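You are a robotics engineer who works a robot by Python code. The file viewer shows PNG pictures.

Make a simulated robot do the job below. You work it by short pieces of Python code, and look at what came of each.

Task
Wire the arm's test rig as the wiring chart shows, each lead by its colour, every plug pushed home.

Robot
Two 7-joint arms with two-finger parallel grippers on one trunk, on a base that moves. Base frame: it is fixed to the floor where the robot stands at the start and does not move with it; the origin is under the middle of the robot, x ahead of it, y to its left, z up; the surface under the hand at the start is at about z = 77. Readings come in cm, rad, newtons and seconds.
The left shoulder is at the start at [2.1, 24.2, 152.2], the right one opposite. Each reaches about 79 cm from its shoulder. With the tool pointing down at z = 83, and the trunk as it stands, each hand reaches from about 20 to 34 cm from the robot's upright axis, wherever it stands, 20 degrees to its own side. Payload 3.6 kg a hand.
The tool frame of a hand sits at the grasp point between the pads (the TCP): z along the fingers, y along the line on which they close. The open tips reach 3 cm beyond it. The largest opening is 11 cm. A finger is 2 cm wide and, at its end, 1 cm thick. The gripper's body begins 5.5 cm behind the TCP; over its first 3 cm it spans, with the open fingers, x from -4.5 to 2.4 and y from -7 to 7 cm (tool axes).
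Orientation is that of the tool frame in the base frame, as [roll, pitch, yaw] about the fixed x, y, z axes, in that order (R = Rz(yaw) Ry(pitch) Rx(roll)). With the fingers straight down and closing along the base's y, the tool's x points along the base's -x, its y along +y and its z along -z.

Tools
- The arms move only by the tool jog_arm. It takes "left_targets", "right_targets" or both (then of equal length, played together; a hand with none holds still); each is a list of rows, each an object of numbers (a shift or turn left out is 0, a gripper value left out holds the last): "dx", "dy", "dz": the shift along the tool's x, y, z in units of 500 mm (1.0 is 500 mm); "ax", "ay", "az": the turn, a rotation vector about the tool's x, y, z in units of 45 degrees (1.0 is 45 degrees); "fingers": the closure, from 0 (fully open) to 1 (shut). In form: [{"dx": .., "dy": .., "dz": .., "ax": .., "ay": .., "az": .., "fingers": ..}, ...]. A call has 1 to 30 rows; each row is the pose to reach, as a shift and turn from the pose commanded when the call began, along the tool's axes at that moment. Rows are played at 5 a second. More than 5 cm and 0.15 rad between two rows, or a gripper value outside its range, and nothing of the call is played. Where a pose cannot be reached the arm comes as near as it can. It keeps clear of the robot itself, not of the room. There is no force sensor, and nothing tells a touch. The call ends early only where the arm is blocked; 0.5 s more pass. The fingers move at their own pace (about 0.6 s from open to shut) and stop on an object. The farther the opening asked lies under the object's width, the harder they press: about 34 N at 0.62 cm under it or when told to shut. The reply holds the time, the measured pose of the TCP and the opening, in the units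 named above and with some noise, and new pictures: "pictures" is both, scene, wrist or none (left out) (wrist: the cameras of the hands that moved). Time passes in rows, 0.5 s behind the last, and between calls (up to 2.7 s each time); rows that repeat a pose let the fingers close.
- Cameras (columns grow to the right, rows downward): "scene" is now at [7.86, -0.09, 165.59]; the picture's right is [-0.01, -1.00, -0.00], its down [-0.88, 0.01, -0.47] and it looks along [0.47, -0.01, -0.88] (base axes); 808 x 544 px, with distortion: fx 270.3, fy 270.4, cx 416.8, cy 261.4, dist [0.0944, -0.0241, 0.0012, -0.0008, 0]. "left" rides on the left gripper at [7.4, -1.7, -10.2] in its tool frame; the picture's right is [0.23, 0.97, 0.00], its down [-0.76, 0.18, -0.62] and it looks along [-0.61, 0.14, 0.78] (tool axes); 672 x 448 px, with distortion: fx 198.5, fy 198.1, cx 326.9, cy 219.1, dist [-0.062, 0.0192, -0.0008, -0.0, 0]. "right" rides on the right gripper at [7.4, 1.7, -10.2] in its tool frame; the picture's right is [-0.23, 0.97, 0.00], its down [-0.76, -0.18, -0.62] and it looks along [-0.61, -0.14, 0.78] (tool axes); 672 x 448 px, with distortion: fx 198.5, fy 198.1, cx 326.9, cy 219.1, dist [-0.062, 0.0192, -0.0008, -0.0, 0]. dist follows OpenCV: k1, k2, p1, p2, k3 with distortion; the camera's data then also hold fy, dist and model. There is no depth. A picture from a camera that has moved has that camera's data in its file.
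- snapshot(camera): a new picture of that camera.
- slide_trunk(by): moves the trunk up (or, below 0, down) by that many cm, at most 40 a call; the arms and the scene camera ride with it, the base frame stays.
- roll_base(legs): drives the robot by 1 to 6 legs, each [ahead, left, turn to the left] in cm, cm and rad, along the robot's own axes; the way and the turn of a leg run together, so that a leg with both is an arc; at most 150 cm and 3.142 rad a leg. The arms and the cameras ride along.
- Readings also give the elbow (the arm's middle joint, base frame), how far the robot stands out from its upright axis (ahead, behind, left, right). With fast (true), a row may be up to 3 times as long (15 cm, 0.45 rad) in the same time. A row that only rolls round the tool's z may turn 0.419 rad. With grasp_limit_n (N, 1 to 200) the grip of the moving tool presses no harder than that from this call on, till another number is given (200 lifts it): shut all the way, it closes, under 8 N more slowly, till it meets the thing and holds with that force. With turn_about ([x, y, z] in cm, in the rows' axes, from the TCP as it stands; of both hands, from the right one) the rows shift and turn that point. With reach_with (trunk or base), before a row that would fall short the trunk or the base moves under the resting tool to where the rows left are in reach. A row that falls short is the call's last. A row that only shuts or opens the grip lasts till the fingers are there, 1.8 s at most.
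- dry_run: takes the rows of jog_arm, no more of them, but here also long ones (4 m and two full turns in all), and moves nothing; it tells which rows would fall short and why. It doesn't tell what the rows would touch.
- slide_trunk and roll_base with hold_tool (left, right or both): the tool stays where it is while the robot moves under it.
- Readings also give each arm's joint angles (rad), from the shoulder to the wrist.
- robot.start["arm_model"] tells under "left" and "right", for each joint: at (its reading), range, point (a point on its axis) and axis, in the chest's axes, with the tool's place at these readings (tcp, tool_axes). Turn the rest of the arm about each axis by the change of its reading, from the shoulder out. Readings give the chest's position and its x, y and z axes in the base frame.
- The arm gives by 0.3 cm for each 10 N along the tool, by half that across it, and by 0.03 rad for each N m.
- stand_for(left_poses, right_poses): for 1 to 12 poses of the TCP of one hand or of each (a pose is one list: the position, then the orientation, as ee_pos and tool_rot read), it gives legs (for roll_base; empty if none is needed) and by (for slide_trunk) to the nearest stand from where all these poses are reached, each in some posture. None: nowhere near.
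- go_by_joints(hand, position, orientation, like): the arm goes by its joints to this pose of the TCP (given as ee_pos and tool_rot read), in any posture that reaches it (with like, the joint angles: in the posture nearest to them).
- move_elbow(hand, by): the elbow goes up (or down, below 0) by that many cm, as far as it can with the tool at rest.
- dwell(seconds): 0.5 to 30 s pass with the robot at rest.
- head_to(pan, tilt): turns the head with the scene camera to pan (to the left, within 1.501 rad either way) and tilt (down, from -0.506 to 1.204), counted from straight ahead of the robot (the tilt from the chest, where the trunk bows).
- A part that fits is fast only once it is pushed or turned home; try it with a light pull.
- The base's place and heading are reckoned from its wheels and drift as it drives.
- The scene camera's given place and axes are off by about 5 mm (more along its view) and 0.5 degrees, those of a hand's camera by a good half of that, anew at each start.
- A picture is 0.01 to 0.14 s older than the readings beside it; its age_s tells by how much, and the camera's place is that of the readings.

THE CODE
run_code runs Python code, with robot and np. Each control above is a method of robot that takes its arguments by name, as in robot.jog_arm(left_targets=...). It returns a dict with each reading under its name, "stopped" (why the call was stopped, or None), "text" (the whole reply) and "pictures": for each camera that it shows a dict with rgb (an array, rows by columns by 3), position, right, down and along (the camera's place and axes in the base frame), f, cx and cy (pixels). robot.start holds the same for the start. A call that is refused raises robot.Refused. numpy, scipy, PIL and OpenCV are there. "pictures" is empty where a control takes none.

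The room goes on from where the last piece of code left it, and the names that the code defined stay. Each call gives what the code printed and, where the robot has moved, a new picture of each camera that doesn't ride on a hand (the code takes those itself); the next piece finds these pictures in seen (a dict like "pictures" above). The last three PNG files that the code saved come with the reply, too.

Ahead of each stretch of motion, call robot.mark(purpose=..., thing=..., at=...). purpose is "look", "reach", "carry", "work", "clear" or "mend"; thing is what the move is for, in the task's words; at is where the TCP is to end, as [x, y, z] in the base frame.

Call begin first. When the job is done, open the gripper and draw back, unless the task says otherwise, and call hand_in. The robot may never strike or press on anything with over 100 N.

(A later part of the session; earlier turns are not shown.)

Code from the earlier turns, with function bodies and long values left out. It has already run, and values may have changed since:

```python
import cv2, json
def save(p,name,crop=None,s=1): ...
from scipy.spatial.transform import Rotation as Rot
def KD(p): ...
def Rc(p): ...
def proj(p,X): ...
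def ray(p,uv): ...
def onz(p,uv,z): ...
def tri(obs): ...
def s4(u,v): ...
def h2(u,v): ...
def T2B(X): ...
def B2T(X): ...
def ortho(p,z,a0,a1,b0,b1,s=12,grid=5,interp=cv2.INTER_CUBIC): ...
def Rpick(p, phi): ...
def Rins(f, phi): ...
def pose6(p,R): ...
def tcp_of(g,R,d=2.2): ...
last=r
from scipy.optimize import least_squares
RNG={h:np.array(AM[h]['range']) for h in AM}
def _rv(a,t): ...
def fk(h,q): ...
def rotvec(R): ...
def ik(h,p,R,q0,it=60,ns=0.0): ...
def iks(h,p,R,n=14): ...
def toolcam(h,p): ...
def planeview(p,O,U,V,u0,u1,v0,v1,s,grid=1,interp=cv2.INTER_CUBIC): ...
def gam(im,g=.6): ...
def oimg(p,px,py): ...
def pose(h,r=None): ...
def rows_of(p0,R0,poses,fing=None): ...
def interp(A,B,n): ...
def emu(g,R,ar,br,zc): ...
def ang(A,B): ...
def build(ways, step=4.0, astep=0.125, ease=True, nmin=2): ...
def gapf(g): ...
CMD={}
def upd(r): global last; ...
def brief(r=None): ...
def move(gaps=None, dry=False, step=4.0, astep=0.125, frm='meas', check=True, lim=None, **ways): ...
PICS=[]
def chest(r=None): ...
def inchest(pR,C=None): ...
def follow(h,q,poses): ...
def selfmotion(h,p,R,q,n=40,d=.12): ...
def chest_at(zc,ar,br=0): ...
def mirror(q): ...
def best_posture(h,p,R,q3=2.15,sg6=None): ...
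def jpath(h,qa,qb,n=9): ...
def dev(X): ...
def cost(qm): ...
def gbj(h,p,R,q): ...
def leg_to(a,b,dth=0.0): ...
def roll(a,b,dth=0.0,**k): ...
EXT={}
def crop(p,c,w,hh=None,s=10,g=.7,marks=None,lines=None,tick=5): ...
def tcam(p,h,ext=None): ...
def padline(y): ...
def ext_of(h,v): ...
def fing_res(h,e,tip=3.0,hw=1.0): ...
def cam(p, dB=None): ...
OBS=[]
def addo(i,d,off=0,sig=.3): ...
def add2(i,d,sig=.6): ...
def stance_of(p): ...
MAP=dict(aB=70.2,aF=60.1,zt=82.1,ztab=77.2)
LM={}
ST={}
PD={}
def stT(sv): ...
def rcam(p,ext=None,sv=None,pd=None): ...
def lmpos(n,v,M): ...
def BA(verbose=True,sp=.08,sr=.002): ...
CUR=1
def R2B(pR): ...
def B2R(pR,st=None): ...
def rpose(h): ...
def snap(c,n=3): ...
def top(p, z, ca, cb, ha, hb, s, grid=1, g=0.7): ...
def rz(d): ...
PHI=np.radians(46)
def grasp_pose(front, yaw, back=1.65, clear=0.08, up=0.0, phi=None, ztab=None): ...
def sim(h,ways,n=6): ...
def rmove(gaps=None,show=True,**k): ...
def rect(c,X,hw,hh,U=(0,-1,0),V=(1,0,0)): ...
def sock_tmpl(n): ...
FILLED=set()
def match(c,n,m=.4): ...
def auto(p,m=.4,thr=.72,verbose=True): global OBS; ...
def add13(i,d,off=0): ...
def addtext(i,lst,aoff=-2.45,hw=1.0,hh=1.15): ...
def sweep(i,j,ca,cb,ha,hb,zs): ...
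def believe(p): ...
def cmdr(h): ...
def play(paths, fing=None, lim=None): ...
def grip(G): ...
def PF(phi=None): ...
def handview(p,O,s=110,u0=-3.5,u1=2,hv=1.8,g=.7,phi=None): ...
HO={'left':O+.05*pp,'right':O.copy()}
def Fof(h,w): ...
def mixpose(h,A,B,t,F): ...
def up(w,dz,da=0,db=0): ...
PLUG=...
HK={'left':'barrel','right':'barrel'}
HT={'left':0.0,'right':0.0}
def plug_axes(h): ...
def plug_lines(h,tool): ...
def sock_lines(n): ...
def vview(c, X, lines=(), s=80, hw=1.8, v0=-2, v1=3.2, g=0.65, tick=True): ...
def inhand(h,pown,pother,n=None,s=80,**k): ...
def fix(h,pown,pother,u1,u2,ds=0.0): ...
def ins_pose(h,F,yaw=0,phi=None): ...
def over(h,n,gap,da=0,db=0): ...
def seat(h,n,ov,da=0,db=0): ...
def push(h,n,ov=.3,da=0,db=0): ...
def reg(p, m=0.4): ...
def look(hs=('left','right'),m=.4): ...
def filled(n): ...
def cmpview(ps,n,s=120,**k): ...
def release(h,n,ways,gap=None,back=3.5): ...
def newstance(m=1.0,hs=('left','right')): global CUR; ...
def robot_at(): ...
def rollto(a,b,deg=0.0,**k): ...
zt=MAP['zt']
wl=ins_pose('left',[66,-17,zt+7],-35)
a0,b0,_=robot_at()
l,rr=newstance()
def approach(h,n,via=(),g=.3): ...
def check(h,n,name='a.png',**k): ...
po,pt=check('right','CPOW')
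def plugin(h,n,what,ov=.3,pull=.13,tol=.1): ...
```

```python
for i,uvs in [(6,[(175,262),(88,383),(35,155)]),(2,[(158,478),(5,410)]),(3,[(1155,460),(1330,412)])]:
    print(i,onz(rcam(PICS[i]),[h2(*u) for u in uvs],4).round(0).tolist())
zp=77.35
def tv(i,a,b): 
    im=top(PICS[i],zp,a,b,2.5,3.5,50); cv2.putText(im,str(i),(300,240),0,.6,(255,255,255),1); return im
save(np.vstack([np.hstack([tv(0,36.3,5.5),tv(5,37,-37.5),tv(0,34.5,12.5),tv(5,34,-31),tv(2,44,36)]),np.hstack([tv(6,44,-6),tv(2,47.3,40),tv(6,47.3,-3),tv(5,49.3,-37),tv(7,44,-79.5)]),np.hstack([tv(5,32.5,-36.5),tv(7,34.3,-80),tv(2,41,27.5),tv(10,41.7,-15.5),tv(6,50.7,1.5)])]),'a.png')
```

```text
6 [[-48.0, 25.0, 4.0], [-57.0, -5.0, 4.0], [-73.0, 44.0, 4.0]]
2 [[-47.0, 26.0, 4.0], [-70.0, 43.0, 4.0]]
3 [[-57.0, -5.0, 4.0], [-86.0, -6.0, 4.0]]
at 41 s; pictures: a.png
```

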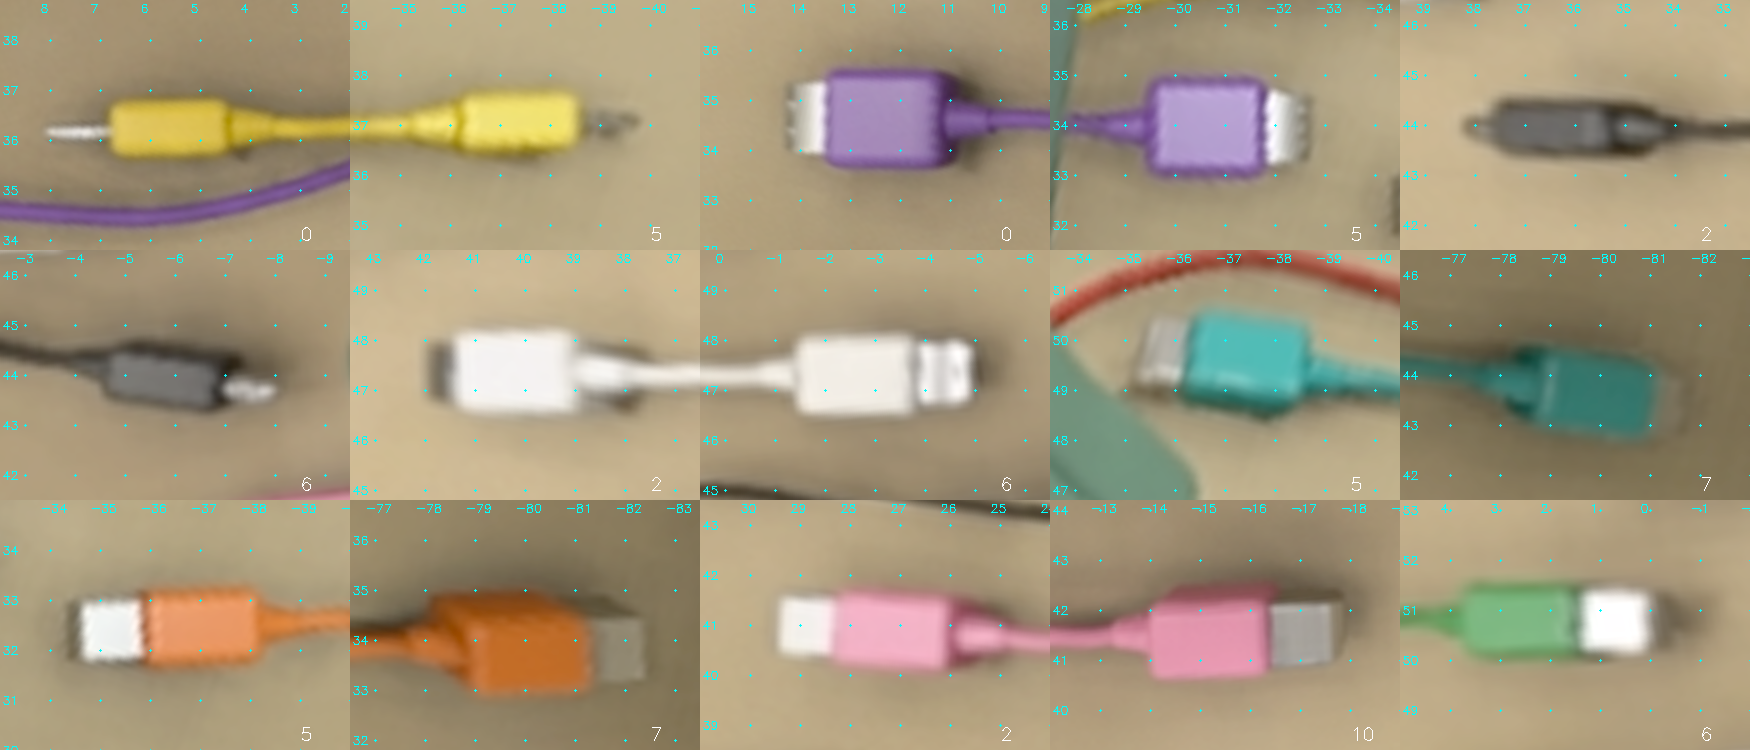

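```python
CZ=76.97  # commanded height of the lower finger corner at a pick
def gp(front,yaw,up=0.0,back=1.7,phi=None): return grasp_pose(front,yaw,back=back,clear=0,up=up,ztab=CZ,phi=phi)
def carry_to(w,stance):
    # the pose to take now, so that it becomes w once the base stands at stance (a,b,deg)
    a0,b0,d0=robot_at(); Q=rz(d0-stance[2]); return Q@(w[0]-[stance[0],stance[1],0])+[a0,b0,0],Q@w[1]
def between(A,B,t,off=(0,0,0)):
    R=A[1]@Rot.from_rotvec(rotvec(A[1].T@B[1])*t).as_matrix(); return A[0]+(B[0]-A[0])*t+off,R
def sim(h,ways,n=6):
    q=np.array(last[h+'_joint angles']); A=inchest(pose(h)); c,Q=chest(); worst=9;el=[];q6=-9;em=0
    for w in ways:
        B=inchest(w)
        for t in follow(h,q,interp(A,B,n)):
            q=t[0]; worst=min(worst,np.min(np.minimum(q-RNG[h][:,0],RNG[h][:,1]-q))); el.append(B2R((c+Q@t[2][3],np.eye(3)))[0]); q6=max(q6,q[5]); em=max(em,t[1])
        A=B
    el=np.array(el); return ['q %s margin %.2f q6max %.2f err %.3f elbow b %.0f..%.0f z>%.0f'%(q.round(2),worst,q6,em,el[:,1].min(),el[:,1].max(),el[:,2].min())]
def opengrip(h,n,gap=None):
    S0=seat(h,n,-.03); play({h:[S0,S0]},{h:[None,gapf(gap or PLUG[HK[h]]['w']+.8)]})
def outpose(h,back=3.5):
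    A=cmdr(h); return A[0]-A[1][:,2]*back,A[1]
PK={'left':((34.6,13.45),90),'right':((34.0,-31.75),-90)}; STN=(-2,-9.15,0)
HV={h:carry_to(gp(*PK[h],up=9),STN) for h in PK}
ol=cmdr('left'); orr=outpose('right')
WL=[between(ol,HV['left'],.12,(-1,0,0)),between(ol,HV['left'],.55,(0,0,2)),HV['left']]; WR=[orr,between(orr,HV['right'],.5,(0,0,4)),HV['right']]
rmove(left=WL,right=WR,frm='cmd',dry=True); print([w[0].round(1) for w in WL+WR])
```

```text
left q [ 1.65 -0.01 -2.54  1.65  2.08 -1.69  0.59] margin 0.03 q6max -0.32 err 0.000 elbow b -11..13 z>123
right q [ 1.42  0.22 -2.19  1.67  2.03 -2.18  0.81] margin 0.37 q6max -0.70 err 0.000 elbow b -66..-59 z>109
DRY 19 every row is in reach
[array([ 63. , -10.3,  91.5]), array([ 56.3, -11.8,  92.2]), array([ 48.2, -13.4,  88.8]), array([ 66.2, -31.1,  87.3]), array([ 56.9, -41.7,  92.1]), array([ 47.6, -52.2,  88.8])]
at 41 s; pictures: scene
```

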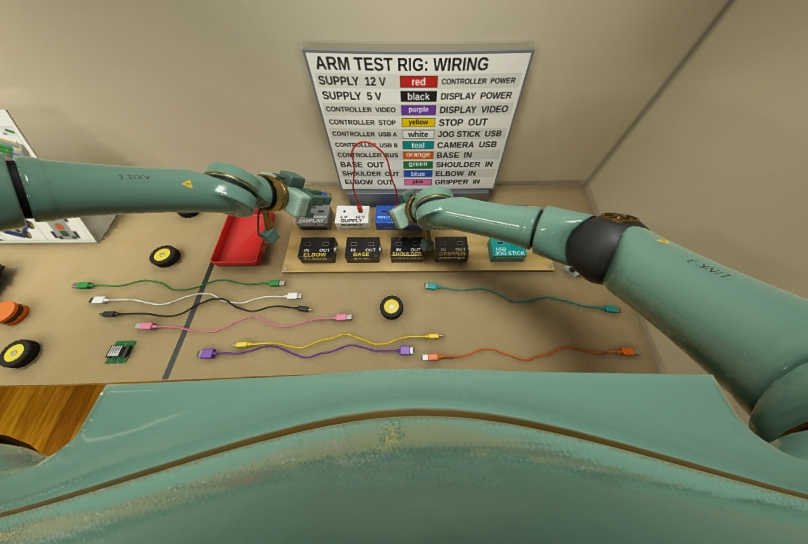

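```python
def boxpts(lo,hi,n=(4,5,3)):
    return np.stack(np.meshgrid(*[np.linspace(a,b,k) for a,b,k in zip(lo,hi,n)]),-1).reshape(-1,3)
def hand_pts(h,gap):
    s_=-1 if h=='left' else 1; g=gap/2
    fing=np.vstack([boxpts((-1,a,-.8),(1,b,3),(3,2,6)) for a,b in[(g,g+1),(-g-1,-g)]]+[boxpts((-1,a,-5.5),(1,b,-.8),(3,2,5)) for a,b in[(g,g+1.6),(-g-1.6,-g)]])
    body=np.vstack([boxpts((-4.5,-5.3,-11),(2.4,5.3,-5.5),(6,9,4)),boxpts((-4.5,-4.5,-24),(4.5,4.5,-11),(3,3,5))])
    t,Q=EXT[h]; camb=boxpts((-1.8,-1.8,-2.6),(1.8,1.8,.3),(3,3,3))@Q.T+t
    return {'fing':fing,'body':body,'cam':camb}
OBST={'table':((29.7,-85,0),(83.3,200,76.8)),'board':((53.6,-69.2,76),(74.5,1.1,77.8)),'front':((55.9,-61.3,76),(61.7,-3.9,81.55)),'stick':((58.7,-60.5,76),(61.1,-58.2,83.8)),'back':((66.1,-64.5,76),(72.2,-1.4,81.55)),
'chart':((77,-60,76),(84,-10,125)),'tray':((55.5,6,76),(74,18,80)),'wh0':((40.9,-30,76),(46.8,-24.2,79.4)),'wh1':((55,26.5,76),(61,32.5,79.4)),'wh2':((70,26.6,76),(76,32.6,79.4)),'cube':((51,-77.5,76),(58,-71,80.5)),'pcb':((33.4,27,76),(38,32,79)),'wallB':((84.3,-200,0),(99,200,250)),'wallR':((-99,-99,0),(99,-85.8,250))}
def clearance(h,ways,gap=None,skip=(),thr=1.5,start=None):
    Pn=hand_pts(h,gap or last[h+'_finger_gap']); ob=dict(OBST)
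    for n in FILLED: ob[n]=(LM[n]-[.8,.9,0],LM[n]+[.8,.9,3.2]); ob[n+'cable']=(LM[n]-[.3,.3,0],LM[n]+[.3,.3,9])
    ps,_=build({h:[start or cmdr(h)]+list(ways)},1.0,.04,False); res={}
    for k,Pk in Pn.items():
        X=np.vstack([x+Pk@R.T for x,R in ps[h]])
        for n,(lo,hi) in ob.items():
            if any(n.startswith(s_) for s_ in skip): continue
            d=np.maximum(np.array(lo)-X,X-np.array(hi)); dd=np.where((d>0).any(1),np.linalg.norm(np.maximum(d,0),axis=1),d.max(1)).min()
            if dd<thr: res[k+':'+n]=round(float(dd),2)
    return res
print(clearance('left',WL,2.8),clearance('right',WR,2.8,skip=['CPOW']))
robot.mark(purpose='clear',thing='red lead',at=R2B(orr)[0].tolist())
opengrip('right','CPOW')
robot.mark(purpose='reach',thing='purple lead',at=R2B(gp(*PK['left']))[0].tolist())
rmove(left=WL,right=WR,frm='cmd',gaps={'left':[2,2.8,2.8],'right':[1.9,2.8,2.8]})
rollto(*STN); l,rr=newstance()
def pickview(ps,PK,s=70,z=77.35): return np.hstack([top(p,z,PK[p['cam']][0][0],PK[p['cam']][0][1],2.6,4.2,s) for p in ps])
save(pickview([l,rr],PK),'a.png')
```

```text
{} {'fing:back': 1.18}
right t 42.2 read-cmd [-0.06  0.08  0.05] [-0.  1. -6.] gap 1.92
left t 46.5 err [0.16 0.06 0.05] [ 2.  2. -1.] gap 2.78 q [ 1.48  0.18 -2.26  1.64  2.04 -2.08  0.74]
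right t 46.5 err [-0.2   0.12  0.15] [-4. -5. -3.] gap 2.76 q [ 1.44  0.22 -2.2   1.68  2.05 -2.18  0.83]
roll t 48.9 None [-2.35 -9.55 -0.3 ]
27 left n 5 rms 0.27 PD [-0.01 -0.08  0.04]
28 right n 36 rms 0.15 PD [-0.23  0.    0.06]
stance 3 [-0.492 -0.056  0.006] robot [-1.94 -9.18 -0.3 ]
at 49 s; pictures: scene, a.png
```

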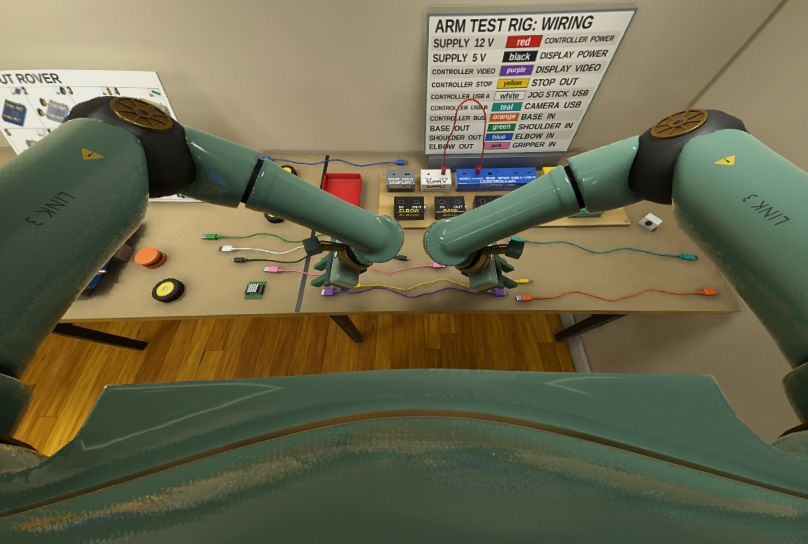

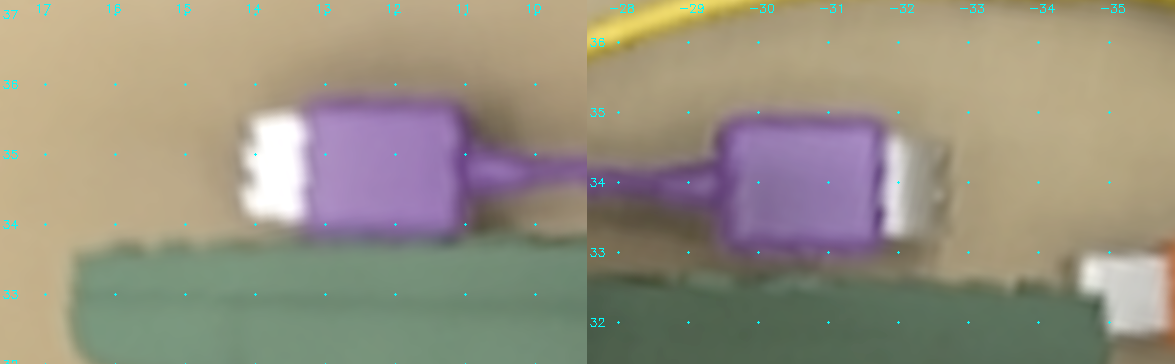

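```python
CZ=76.95
def pick(PK,kind,back=1.8,phi=None):
    G={h:gp(*PK[h],back=back,phi=phi) for h in PK}; ways={h:[cmdr(h),up(G[h],3.0),up(G[h],.5)] for h in G}
    for h in G: print(h,clearance(h,[up(G[h],3),G[h]],skip=['table']),*sim(h,[R2B(w) for w in ways[h][1:]]))
    ps,u=build(ways,2.2,.1); paths={h:ps[h]+[up(G[h],.15),G[h],G[h],G[h]] for h in G}; fg={h:[None]*(len(u)+3)+[1.0] for h in G}
    play(paths,fg); f=phi or PHI; p_,n_=PF(f)
    for h in G: HK[h]=kind; HT[h]=f-PHI; HO[h]=np.array([-1,0,3])+back*p_+(PLUG[kind]['t']/2-.2)*n_+[0,.04 if h=='left' else -.04,0]
    ps=look(list(G)); save(np.hstack([handview(p,HO[p['cam']],s=100,phi=f) for p in ps]),'a.png'); return ps
PLUG['hdmi'].update(w=1.9,t=1.0,L=2.3)
PK={'left':((34.8,13.3),90),'right':((33.95,-31.8),-90)}
l,rr=pick(PK,'hdmi')
```

```text
left {} q [ 1.24  0.12 -2.25  1.34  1.83 -1.98  0.61] margin 0.31 q6max -1.98 err 0.000 elbow b 16..18 z>114
right {} q [ 1.19  0.17 -2.17  1.38  1.8  -2.07  0.66] margin 0.37 q6max -2.07 err 0.000 elbow b -38..-36 z>113
left t 51.0 read-cmd [-0.04  0.08  0.02] [ 0.  1. -3.] gap 1.89
right t 51.0 read-cmd [ 0.08 -0.12  0.05] [-3. -1. -1.] gap 1.88
few landmarks 29 0
29 left n 0 rms 0.00 seen-cmd [-0.04  0.08  0.02] [ 0.  1. -3.] PD [0. 0. 0.]
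30 right n 5 rms 0.09 seen-cmd [ 0.06 -0.09  0.03] [-5. -1. -0.] PD [-0.02  0.03 -0.02]
at 51 s; pictures: scene, a.png
```

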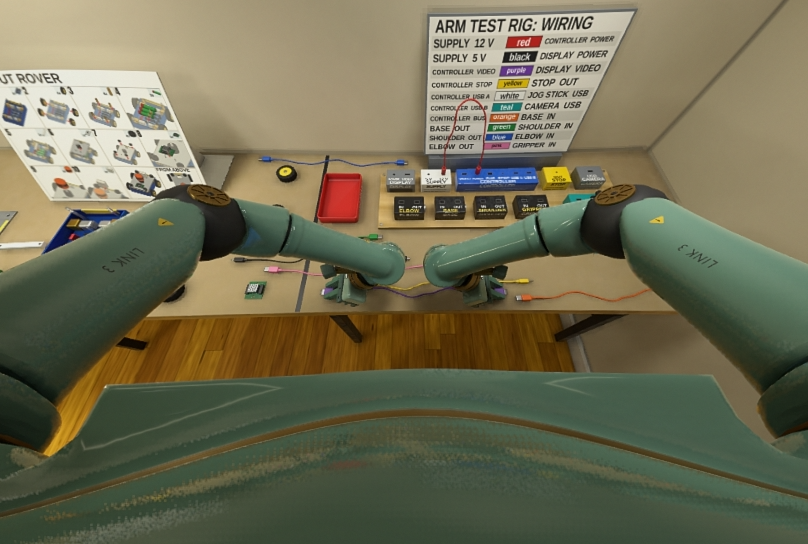

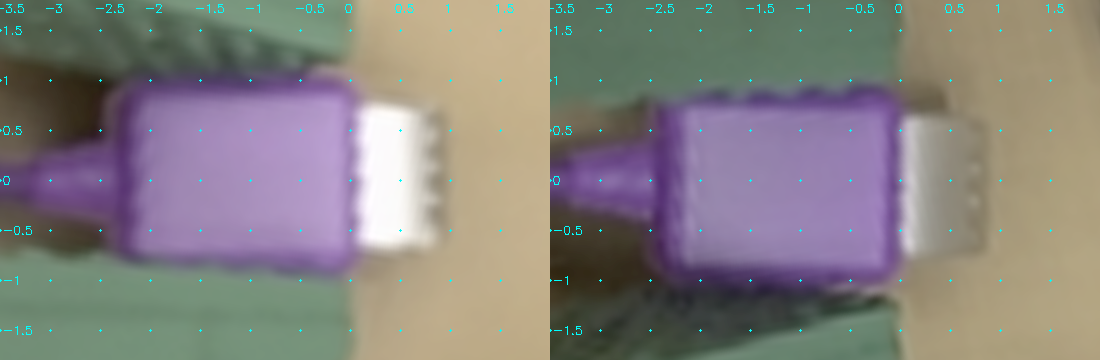

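```python
YAW={'left':0,'right':0}
def waitpose(h,n,da=-3.5,db=0,dz=6.5,yaw=0): return ins_pose(h,LM[n]+[da,db,dz],yaw)
def seesat(h,w,X):
    t,Q=EXT[h]; c=dict(PICS[8]); c['position']=w[0]+w[1]@t; c['right'],c['down'],c['along']=(w[1]@Q).T; return proj(c,X).round(0).tolist()
def liftways(END,stance,rise=5,bump=4):
    W={}
    for h in END:
        g=cmdr(h); E=carry_to(END[h],stance); u=up(g,rise); u=(u[0]-.6*(g[1]@plug_axes(h)[0]),u[1]); Fm=(Fof(h,u)*.5+Fof(h,E)*.5); Fm[2]=max(Fof(h,E)[2],Fof(h,u)[2])+bump*.5
        W[h]=[u,mixpose(h,g,E,.5,Fm),E]
    return W
END={'left':waitpose('left','DVID'),'right':waitpose('right','CVID')}; STN=(12,-16,0)
print(seesat('right',END['right'],LM['DVID']),seesat('left',END['left'],LM['CVID']))
W=liftways(END,STN); rmove(**W,frm='cmd',dry=True); print([clearance(h,W[h],skip=['table']) for h in W])
```

```text
[[501.0, 86.0]] [[151.0, 86.0]]
left q [ 1.21  0.42 -1.77  1.69  0.71 -1.45  2.07] margin 0.37 q6max -1.45 err 0.000 elbow b 17..27 z>113
right q [ 1.19  0.44 -1.75  1.7   0.7  -1.45  2.06] margin 0.38 q6max -1.45 err 0.000 elbow b -45..-36 z>113
DRY 20 every row is in reach
[{}, {}]
at 51 s; pictures: scene
```

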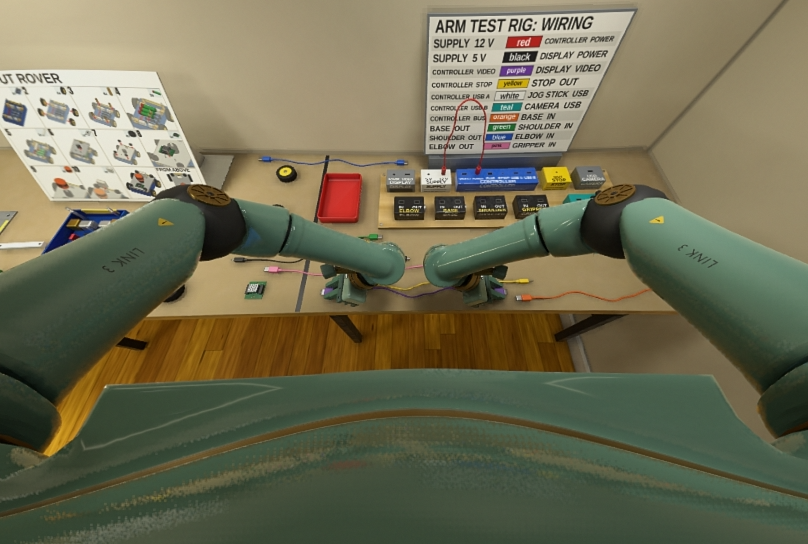

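```python
robot.mark(purpose='carry',thing='purple lead',at=R2B(seat('left','DVID',0))[0].tolist())
rmove(**W,frm='cmd'); rollto(*STN); l,rr=newstance()
save(np.vstack([inhand('left',l,rr,s=100,v0=-1.6,v1=3.2),inhand('right',rr,l,s=100,v0=-1.6,v1=3.2)]),'a.png')
```

```text
left t 56.1 err [-0.04  0.15 -0.01] [-2.  5. -2.] gap 1.89 q [ 1.21  0.43 -1.77  1.7   0.72 -1.45  2.06]
right t 56.1 err [ 0.03 -0.01  0.  ] [ 3.  1. -2.] gap 1.87 q [ 1.18  0.45 -1.73  1.7   0.7  -1.46  2.05]
roll t 58.6 None [ 12.26 -15.85  -0.24]
31 left n 15 rms 0.20 PD [ 0.13 -0.23 -0.05]
32 right n 27 rms 0.14 PD [ 0.02  0.01 -0.07]
stance 4 [-0.847 -0.027  0.011] robot [ 11.84 -15.99   0.02]
at 59 s; pictures: scene, a.png
```

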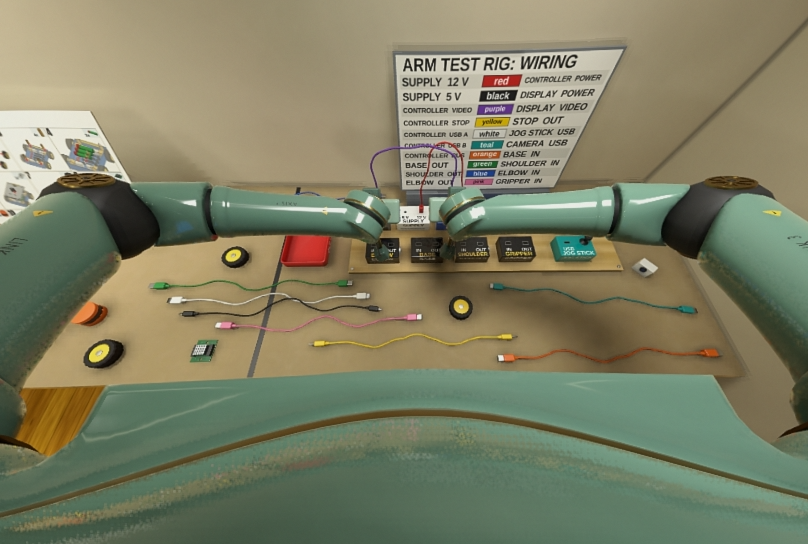

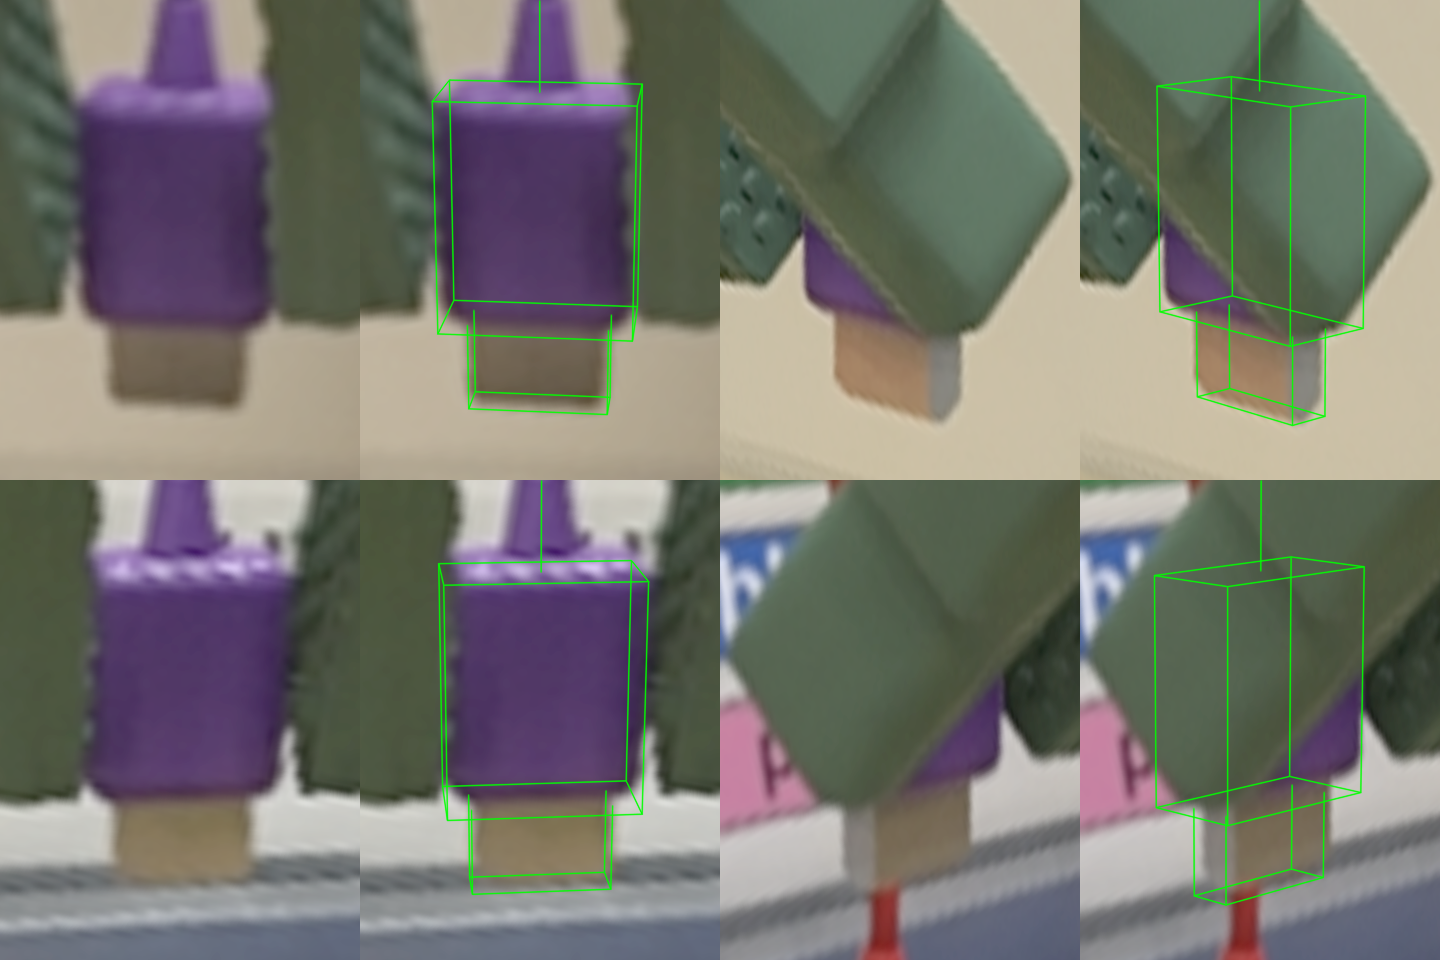

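```python
fix('left',l,rr,-.03,-.03,-.03); fix('right',rr,l,.02,.075,-.08)
def via(h,n): return [over(h,n,3.4,da=-.5)]
approach('left','DVID',via('left','DVID')); po,pt=check('left','DVID')
```

```text
left dy 0.029 dn 0.014 y 0.069 n over corner 0.314 s 1.77
right dy -0.010 dn 0.095 y -0.05 n over corner 0.395 s 1.72
left t 60.3 err [-0.15  0.04 -0.15] [-1. -2. -5.] gap 1.89 q [ 1.16  0.33 -1.8   1.39  0.59 -1.19  1.98]
33 left n 8 rms 0.18 seen-cmd [-0.05 -0.02 -0.17] [-1. -2. -2.] PD [ 0.1  -0.06 -0.02]
34 right n 27 rms 0.17 seen-cmd [ 0.    0.01 -0.  ] [ 0. -0.  0.] PD [ 0.07  0.03 -0.08]
tip-socket [-0.044 -0.031  0.139]
at 60 s; pictures: scene, a.png
```

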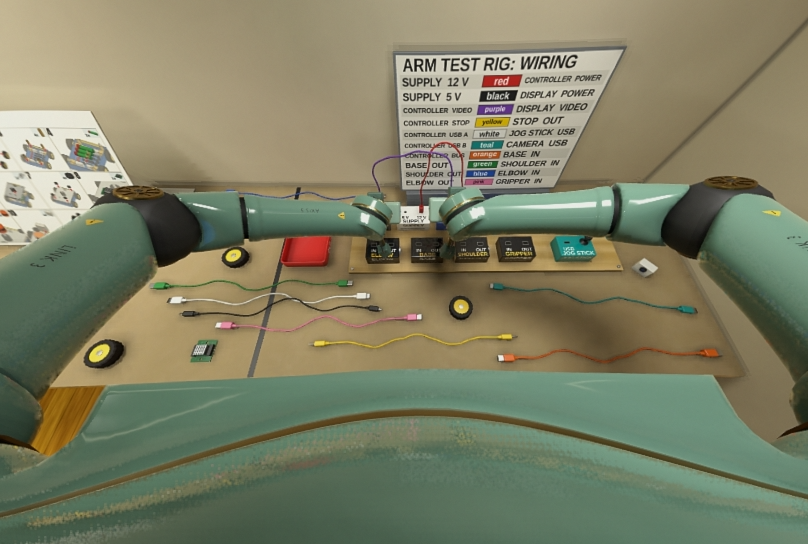

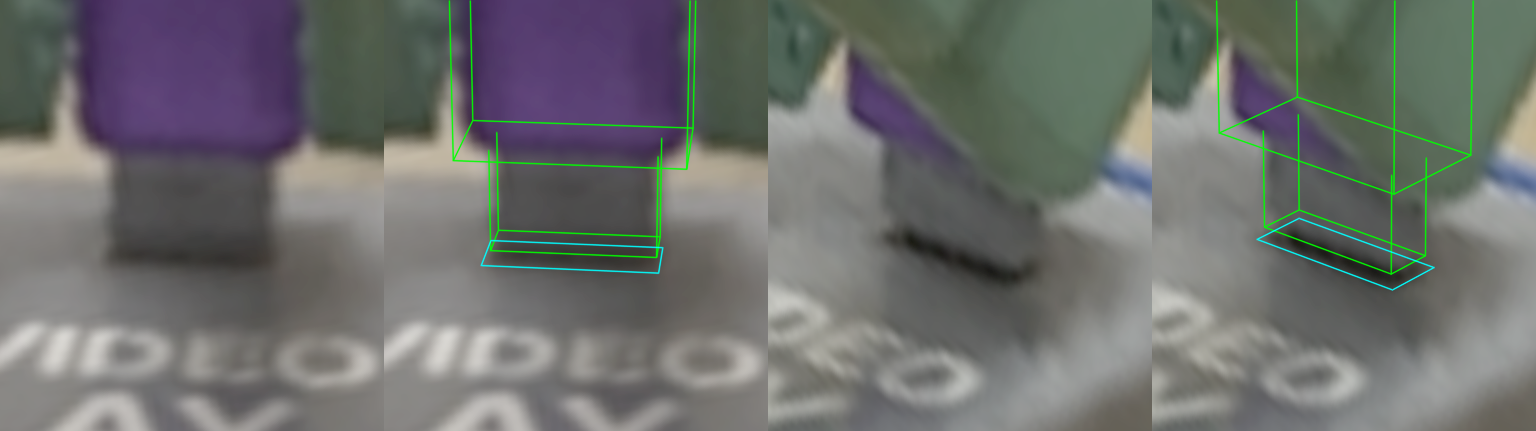

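```python
print(plugin('left','DVID','purple lead, plug into DISPLAY VIDEO'))
```

```text
left t 62.1 read-cmd [-0.12 -0.    0.52] [-1. -5. -4.] gap 1.89
35 left n 9 rms 0.17 seen-cmd [-0.12  0.    0.48] [-1. -5. -1.] PD [ 0.    0.01 -0.04]
PUSH F-socket [-0.002 -0.005  0.192]
False
at 62 s; pictures: scene, a.png
```

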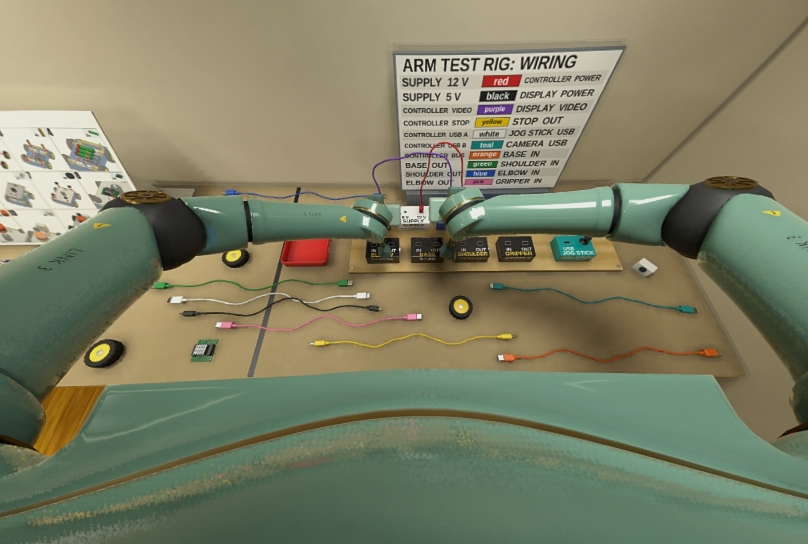

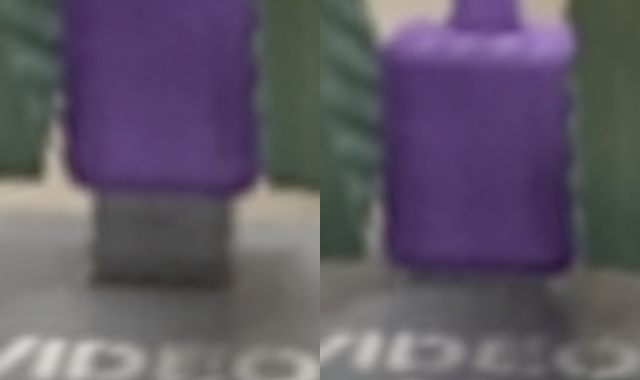

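```python
play({'left':[seat('left','DVID',.45),seat('left','DVID',.62)]})
l,rr=look(); print(Fof('left',rcam(l)['tool'])-LM['DVID'])
save(inhand('left',l,rr,'DVID',s=110,hw=1.8,v0=-1.2,v1=3),'a.png')
```

```text
left t 62.7 read-cmd [-0.23 -0.    0.77] [-0. -7. -2.] gap 1.89
36 left n 9 rms 0.17 seen-cmd [-0.23 -0.02  0.64] [ 0. -6.  0.] PD [ 0.   -0.02 -0.13]
37 right n 25 rms 0.17 seen-cmd [-0.13  0.03  0.08] [-0. -1.  0.] PD [ 0.14 -0.03 -0.16]
[-0.005 -0.019  0.039]
at 63 s; pictures: scene, a.png
```

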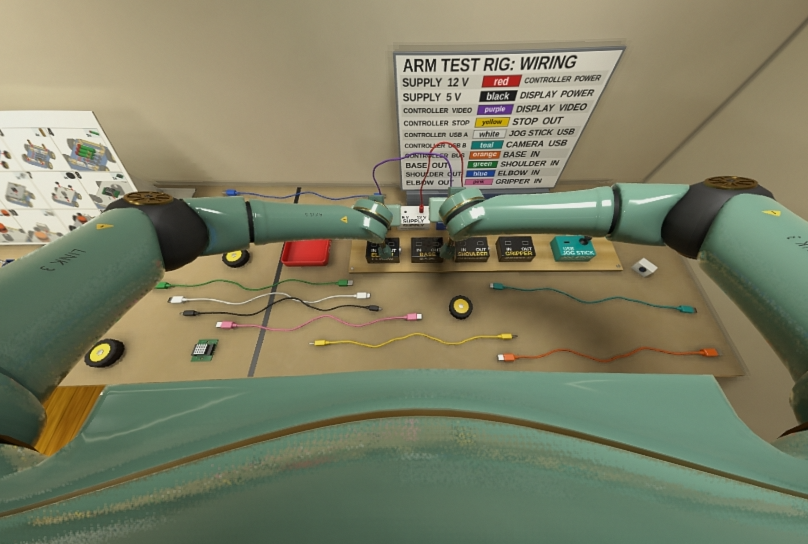

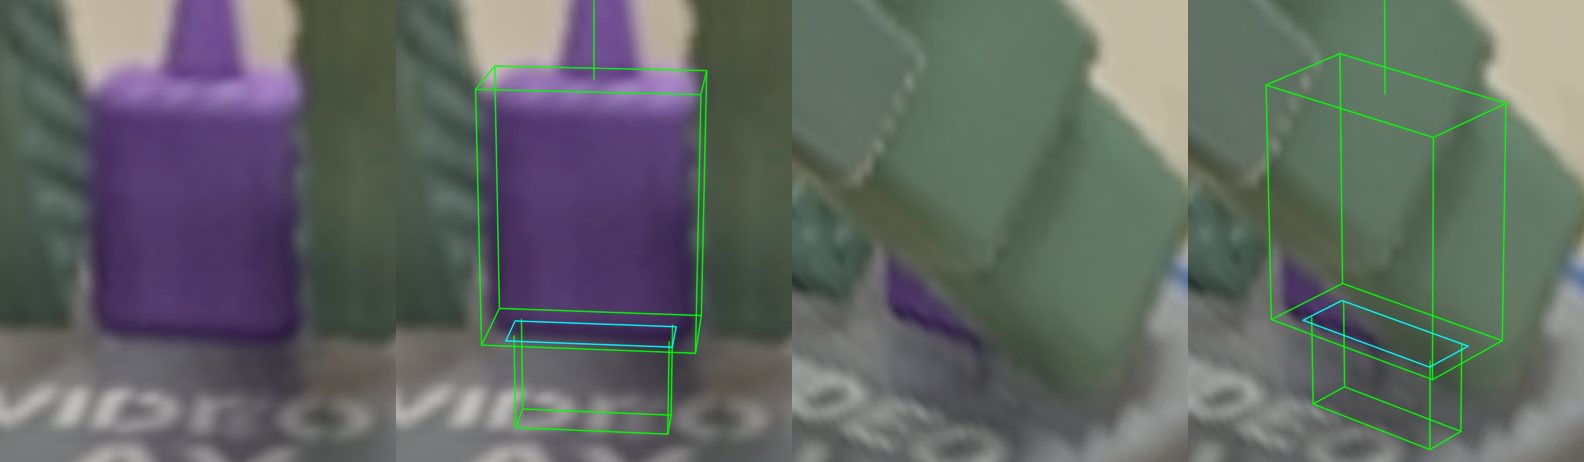

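```python
def pulltest(h,n,z0,pull=.14):
    play({h:[seat(h,n,.1),seat(h,n,-pull)]}); p2,=look([h]); d2=Fof(h,rcam(p2)['tool'])-LM[n]; print('PULL F-socket',d2.round(3),'rise %.3f'%(d2[2]-z0)); return d2[2]-z0<.03
def withdraw(h,n,what,ways=None):
    ways=ways or [waitpose(h,n,da=-4.5)]
    robot.mark(purpose='clear',thing=what,at=R2B(ways[-1])[0].tolist())
    opengrip(h,n); rmove(**{h:[outpose(h)]+ways},frm='cmd')
if pulltest('left','DVID',.039):
    withdraw('left','DVID','purple lead')
    robot.mark(purpose='carry',thing='purple lead',at=R2B(seat('right','CVID',0))[0].tolist())
    approach('right','CVID',via('right','CVID'),g=.35); po,pt=check('right','CVID')
```

```text
left t 63.3 read-cmd [0.02 0.02 0.05] [-2.  6. -3.] gap 1.89
38 left n 9 rms 0.16 seen-cmd [ 0.02 -0.01 -0.08] [-3.  7. -1.] PD [-0.   -0.03 -0.13]
PULL F-socket [-0.005 -0.019  0.047] rise 0.008
left t 64.1 read-cmd [-0.11  0.02  0.32] [-3. -2. -4.] gap 2.71
left t 65.0 err [-0.11 -0.02  0.3 ] [-3. -3. -5.] gap 2.71 q [ 1.2   0.44 -1.76  1.73  0.71 -1.47  2.08]
right t 66.3 err [-0.14  0.07  0.1 ] [1. 1. 2.] gap 1.87 q [ 1.14  0.34 -1.76  1.39  0.59 -1.2   1.95]
39 left n 12 rms 0.16 seen-cmd [ 0.05 -0.01  0.21] [-0.  1. -1.] PD [ 0.17  0.04 -0.09]
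40 right n 18 rms 0.17 seen-cmd [ 0.03 -0.01 -0.05] [ 3. -0.  1.] PD [ 0.17 -0.08 -0.15]
tip-socket [0.027 0.007 0.304]
at 66 s; pictures: scene, a.png
```

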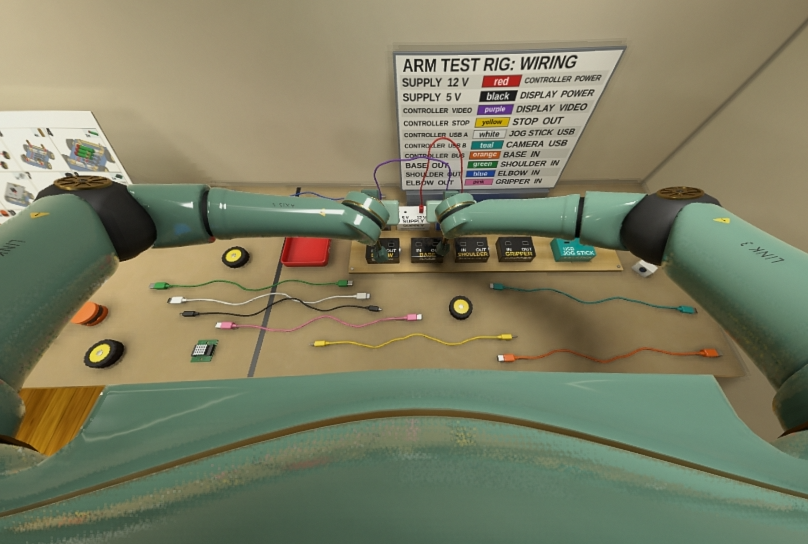

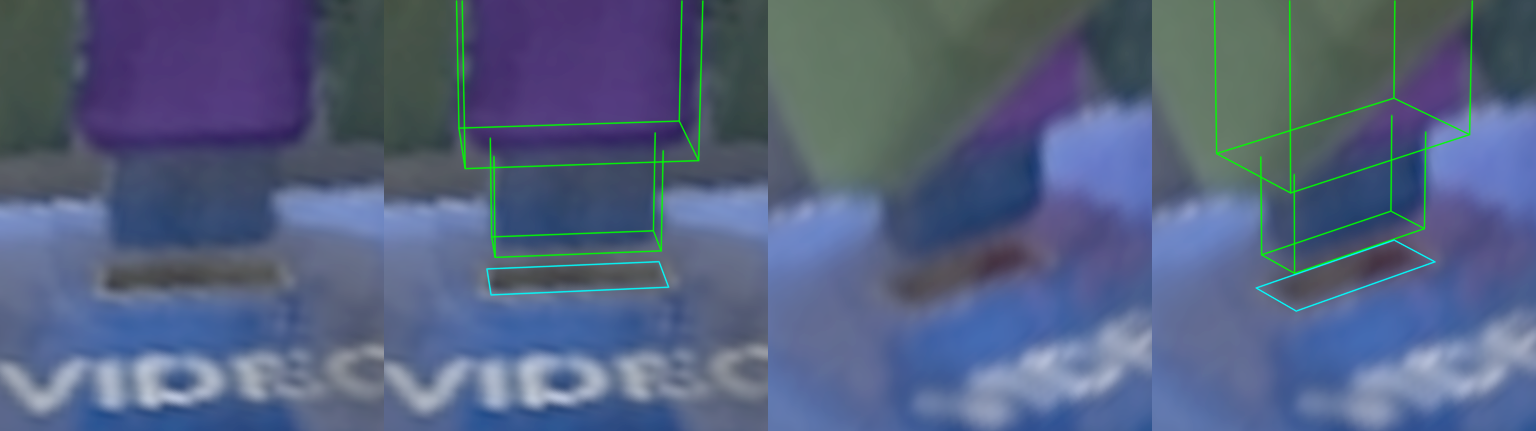

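```python
print(plugin('right','CVID','purple lead, plug into CONTROLLER VIDEO',ov=.55))
```

```text
right t 68.1 read-cmd [-0.31  0.12  0.63] [-8. -6.  2.] gap 1.87
41 right n 16 rms 0.18 seen-cmd [-0.2   0.04  0.49] [-6. -6. -1.] PD [ 0.11 -0.08 -0.14]
PUSH F-socket [-0.     0.02  -0.042]
right t 68.6 read-cmd [-0.11  0.12 -0.03] [-6.  3.  2.] gap 1.87
42 right n 15 rms 0.20 seen-cmd [ 0.01  0.03 -0.17] [-5.  2.  1.] PD [ 0.12 -0.09 -0.14]
PULL F-socket [ 0.004  0.018 -0.044] rise -0.002
True
at 69 s; pictures: scene, a.png
```

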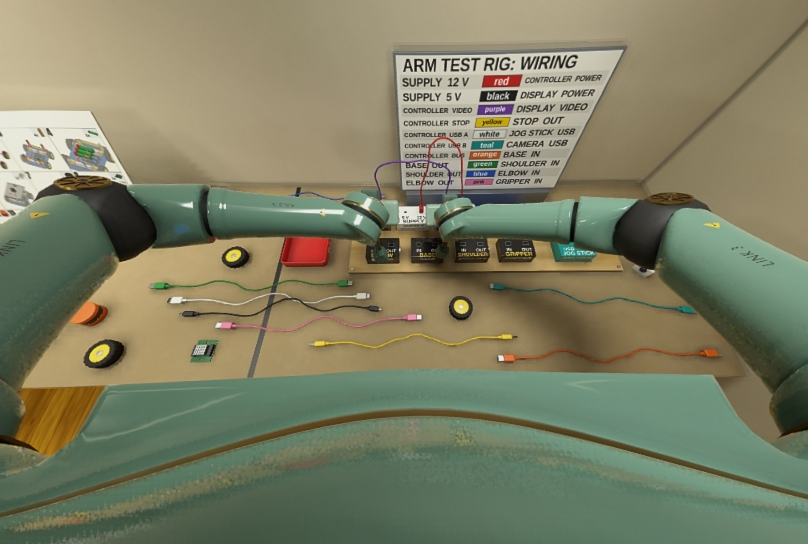

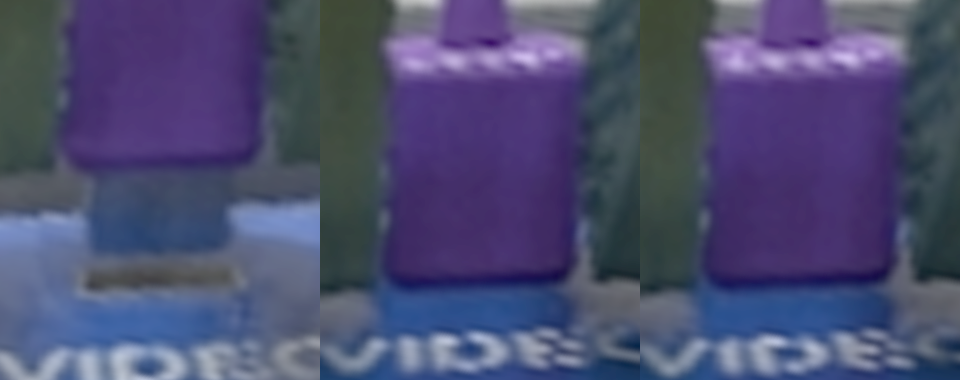

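```python
def goto_pick(PK,STN,hl,nl,prev,what,gap,dry=False,hup=9,mid=None):
    HV={h:carry_to(gp(*PK[h],up=hup),STN) for h in PK}; W={}
    for h in HV:
        if h==hl: o=outpose(h); W[h]=[o,between(o,HV[h],.5,(0,0,4)),HV[h]]
        else: o=cmdr(h); W[h]=[between(o,HV[h],.12,(-.5,0,0)),between(o,HV[h],.55,(0,0,2.5)),HV[h]]
    cl={h:clearance(h,W[h],skip=[nl] if h==hl else []) for h in W}; print(cl)
    for h in W: print(h,*sim(h,[R2B(w) for w in W[h]]))
    if dry or any(v<.4 for c_ in cl.values() for v in c_.values()): rmove(**W,frm='cmd',dry=True); return None,None
    robot.mark(purpose='clear',thing=prev,at=R2B(W[hl][0])[0].tolist()); opengrip(hl,nl)
    robot.mark(purpose='reach',thing=what,at=R2B(gp(*PK['left']))[0].tolist())
    rmove(**W,frm='cmd',gaps={h:[last[h+'_finger_gap'],gap,gap] for h in W})
    rollto(*STN); ps=newstance(); save(pickview(ps,PK),'a.png'); return ps
PK={'left':((43.95,37.6),90),'right':((43.8,-7.1),-94)}
l,rr=goto_pick(PK,(6,15.2,0),'right','CVID','purple lead','black lead',2.1)
```

```text
{'left': {}, 'right': {'fing:back': 1.23, 'fing:CPOW': 1.04}}
left q [ 1.45  0.2  -2.2   1.59  2.03 -2.14  0.72] margin 0.37 q6max -1.47 err 0.000 elbow b 12..20 z>115
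right q [ 1.43  0.2  -2.17  1.55  2.08 -2.16  0.75] margin 0.39 q6max -1.20 err 0.000 elbow b -51..-44 z>112
right t 69.3 read-cmd [-0.14 -0.05  0.23] [-6. -3.  2.] gap 2.67
left t 73.9 err [-0.02  0.07  0.29] [ 2. -1. -5.] gap 2.17 q [ 1.44  0.21 -2.18  1.6   2.03 -2.17  0.74]
right t 73.9 err [-0.19  0.13  0.21] [-6.  4. -4.] gap 2.2 q [ 1.43  0.2  -2.16  1.56  2.09 -2.19  0.77]
roll t 76.5 None [ 5.86 14.9  -0.1 ]
few landmarks 43 0
43 left n 0 rms 0.00 PD [0. 0. 0.]
44 right n 33 rms 0.13 PD [-0.21  0.17  0.17]
stance 5 [-0.438  0.192  0.012] robot [ 6.21 15.06 -0.02]
at 77 s; pictures: scene, a.png
```

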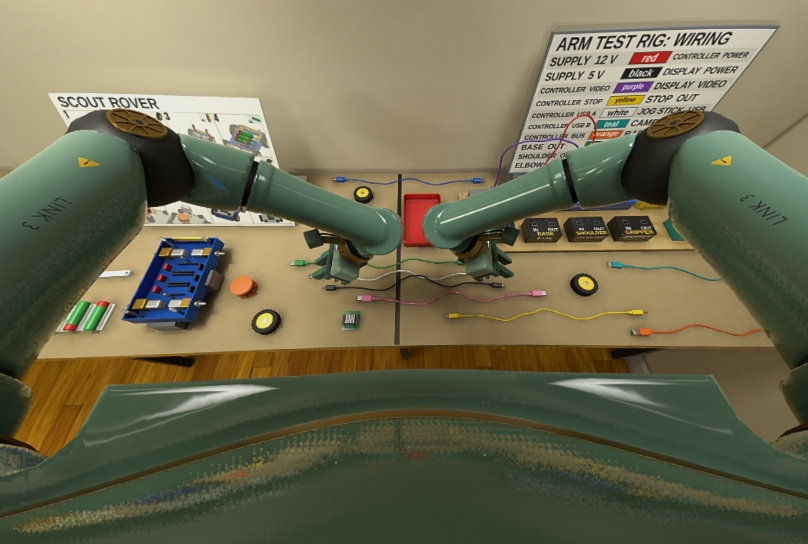

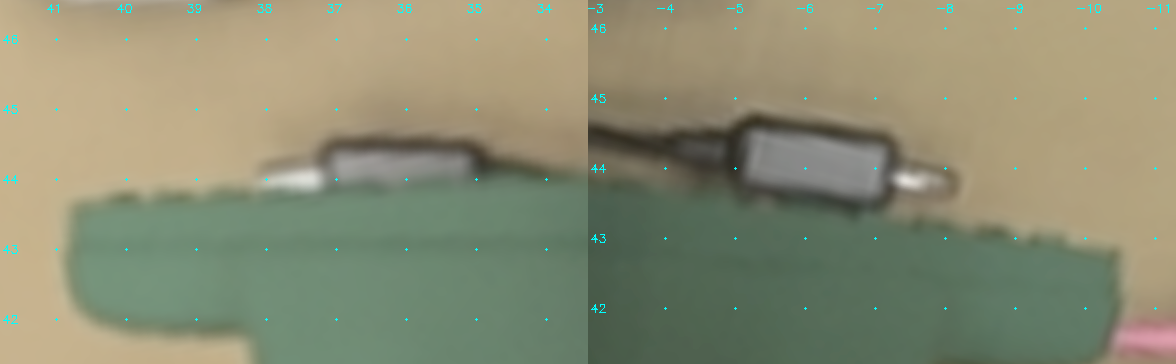

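```python
PK={'left':((44.03,37.2),90),'right':((43.93,-7.28),-96)}
l,rr=pick(PK,'barrel',back=1.75)
END={'left':waitpose('left','DPOW'),'right':waitpose('right','DPOW',db=-17)}; STN=(12,-9,0)
W=liftways(END,STN); rmove(**W,frm='cmd',dry=True); print([clearance(h,W[h],skip=['table']) for h in W])
```

```text
left {} q [ 1.2   0.14 -2.16  1.3   1.8  -2.05  0.58] margin 0.39 q6max -2.05 err 0.000 elbow b 41..43 z>113
right {} q [ 1.18  0.13 -2.12  1.23  1.86 -2.06  0.6 ] margin 0.41 q6max -2.06 err 0.000 elbow b -13..-11 z>113
left t 79.0 read-cmd [0.   0.05 0.03] [ 2. -0.  2.] gap 1.08
right t 79.0 read-cmd [ 0.12 -0.2   0.04] [-5.  0.  2.] gap 1.07
few landmarks 45 0
45 left n 0 rms 0.00 seen-cmd [0.   0.05 0.03] [ 2. -0.  2.] PD [0. 0. 0.]
46 right n 9 rms 0.23 seen-cmd [ 0.01 -0.01  0.06] [-3.  2.  1.] PD [-0.11  0.19  0.02]
left q [ 1.22  0.34 -1.78  1.64  0.74 -1.47  2.1 ] margin 0.39 q6max -1.47 err 0.000 elbow b 41..49 z>113
right q [ 1.19  0.51 -1.75  1.73  0.68 -1.41  2.02] margin 0.42 q6max -1.41 err 0.000 elbow b -23..-11 z>113
DRY 20 every row is in reach
[{}, {}]
at 79 s; pictures: scene, a.png
```

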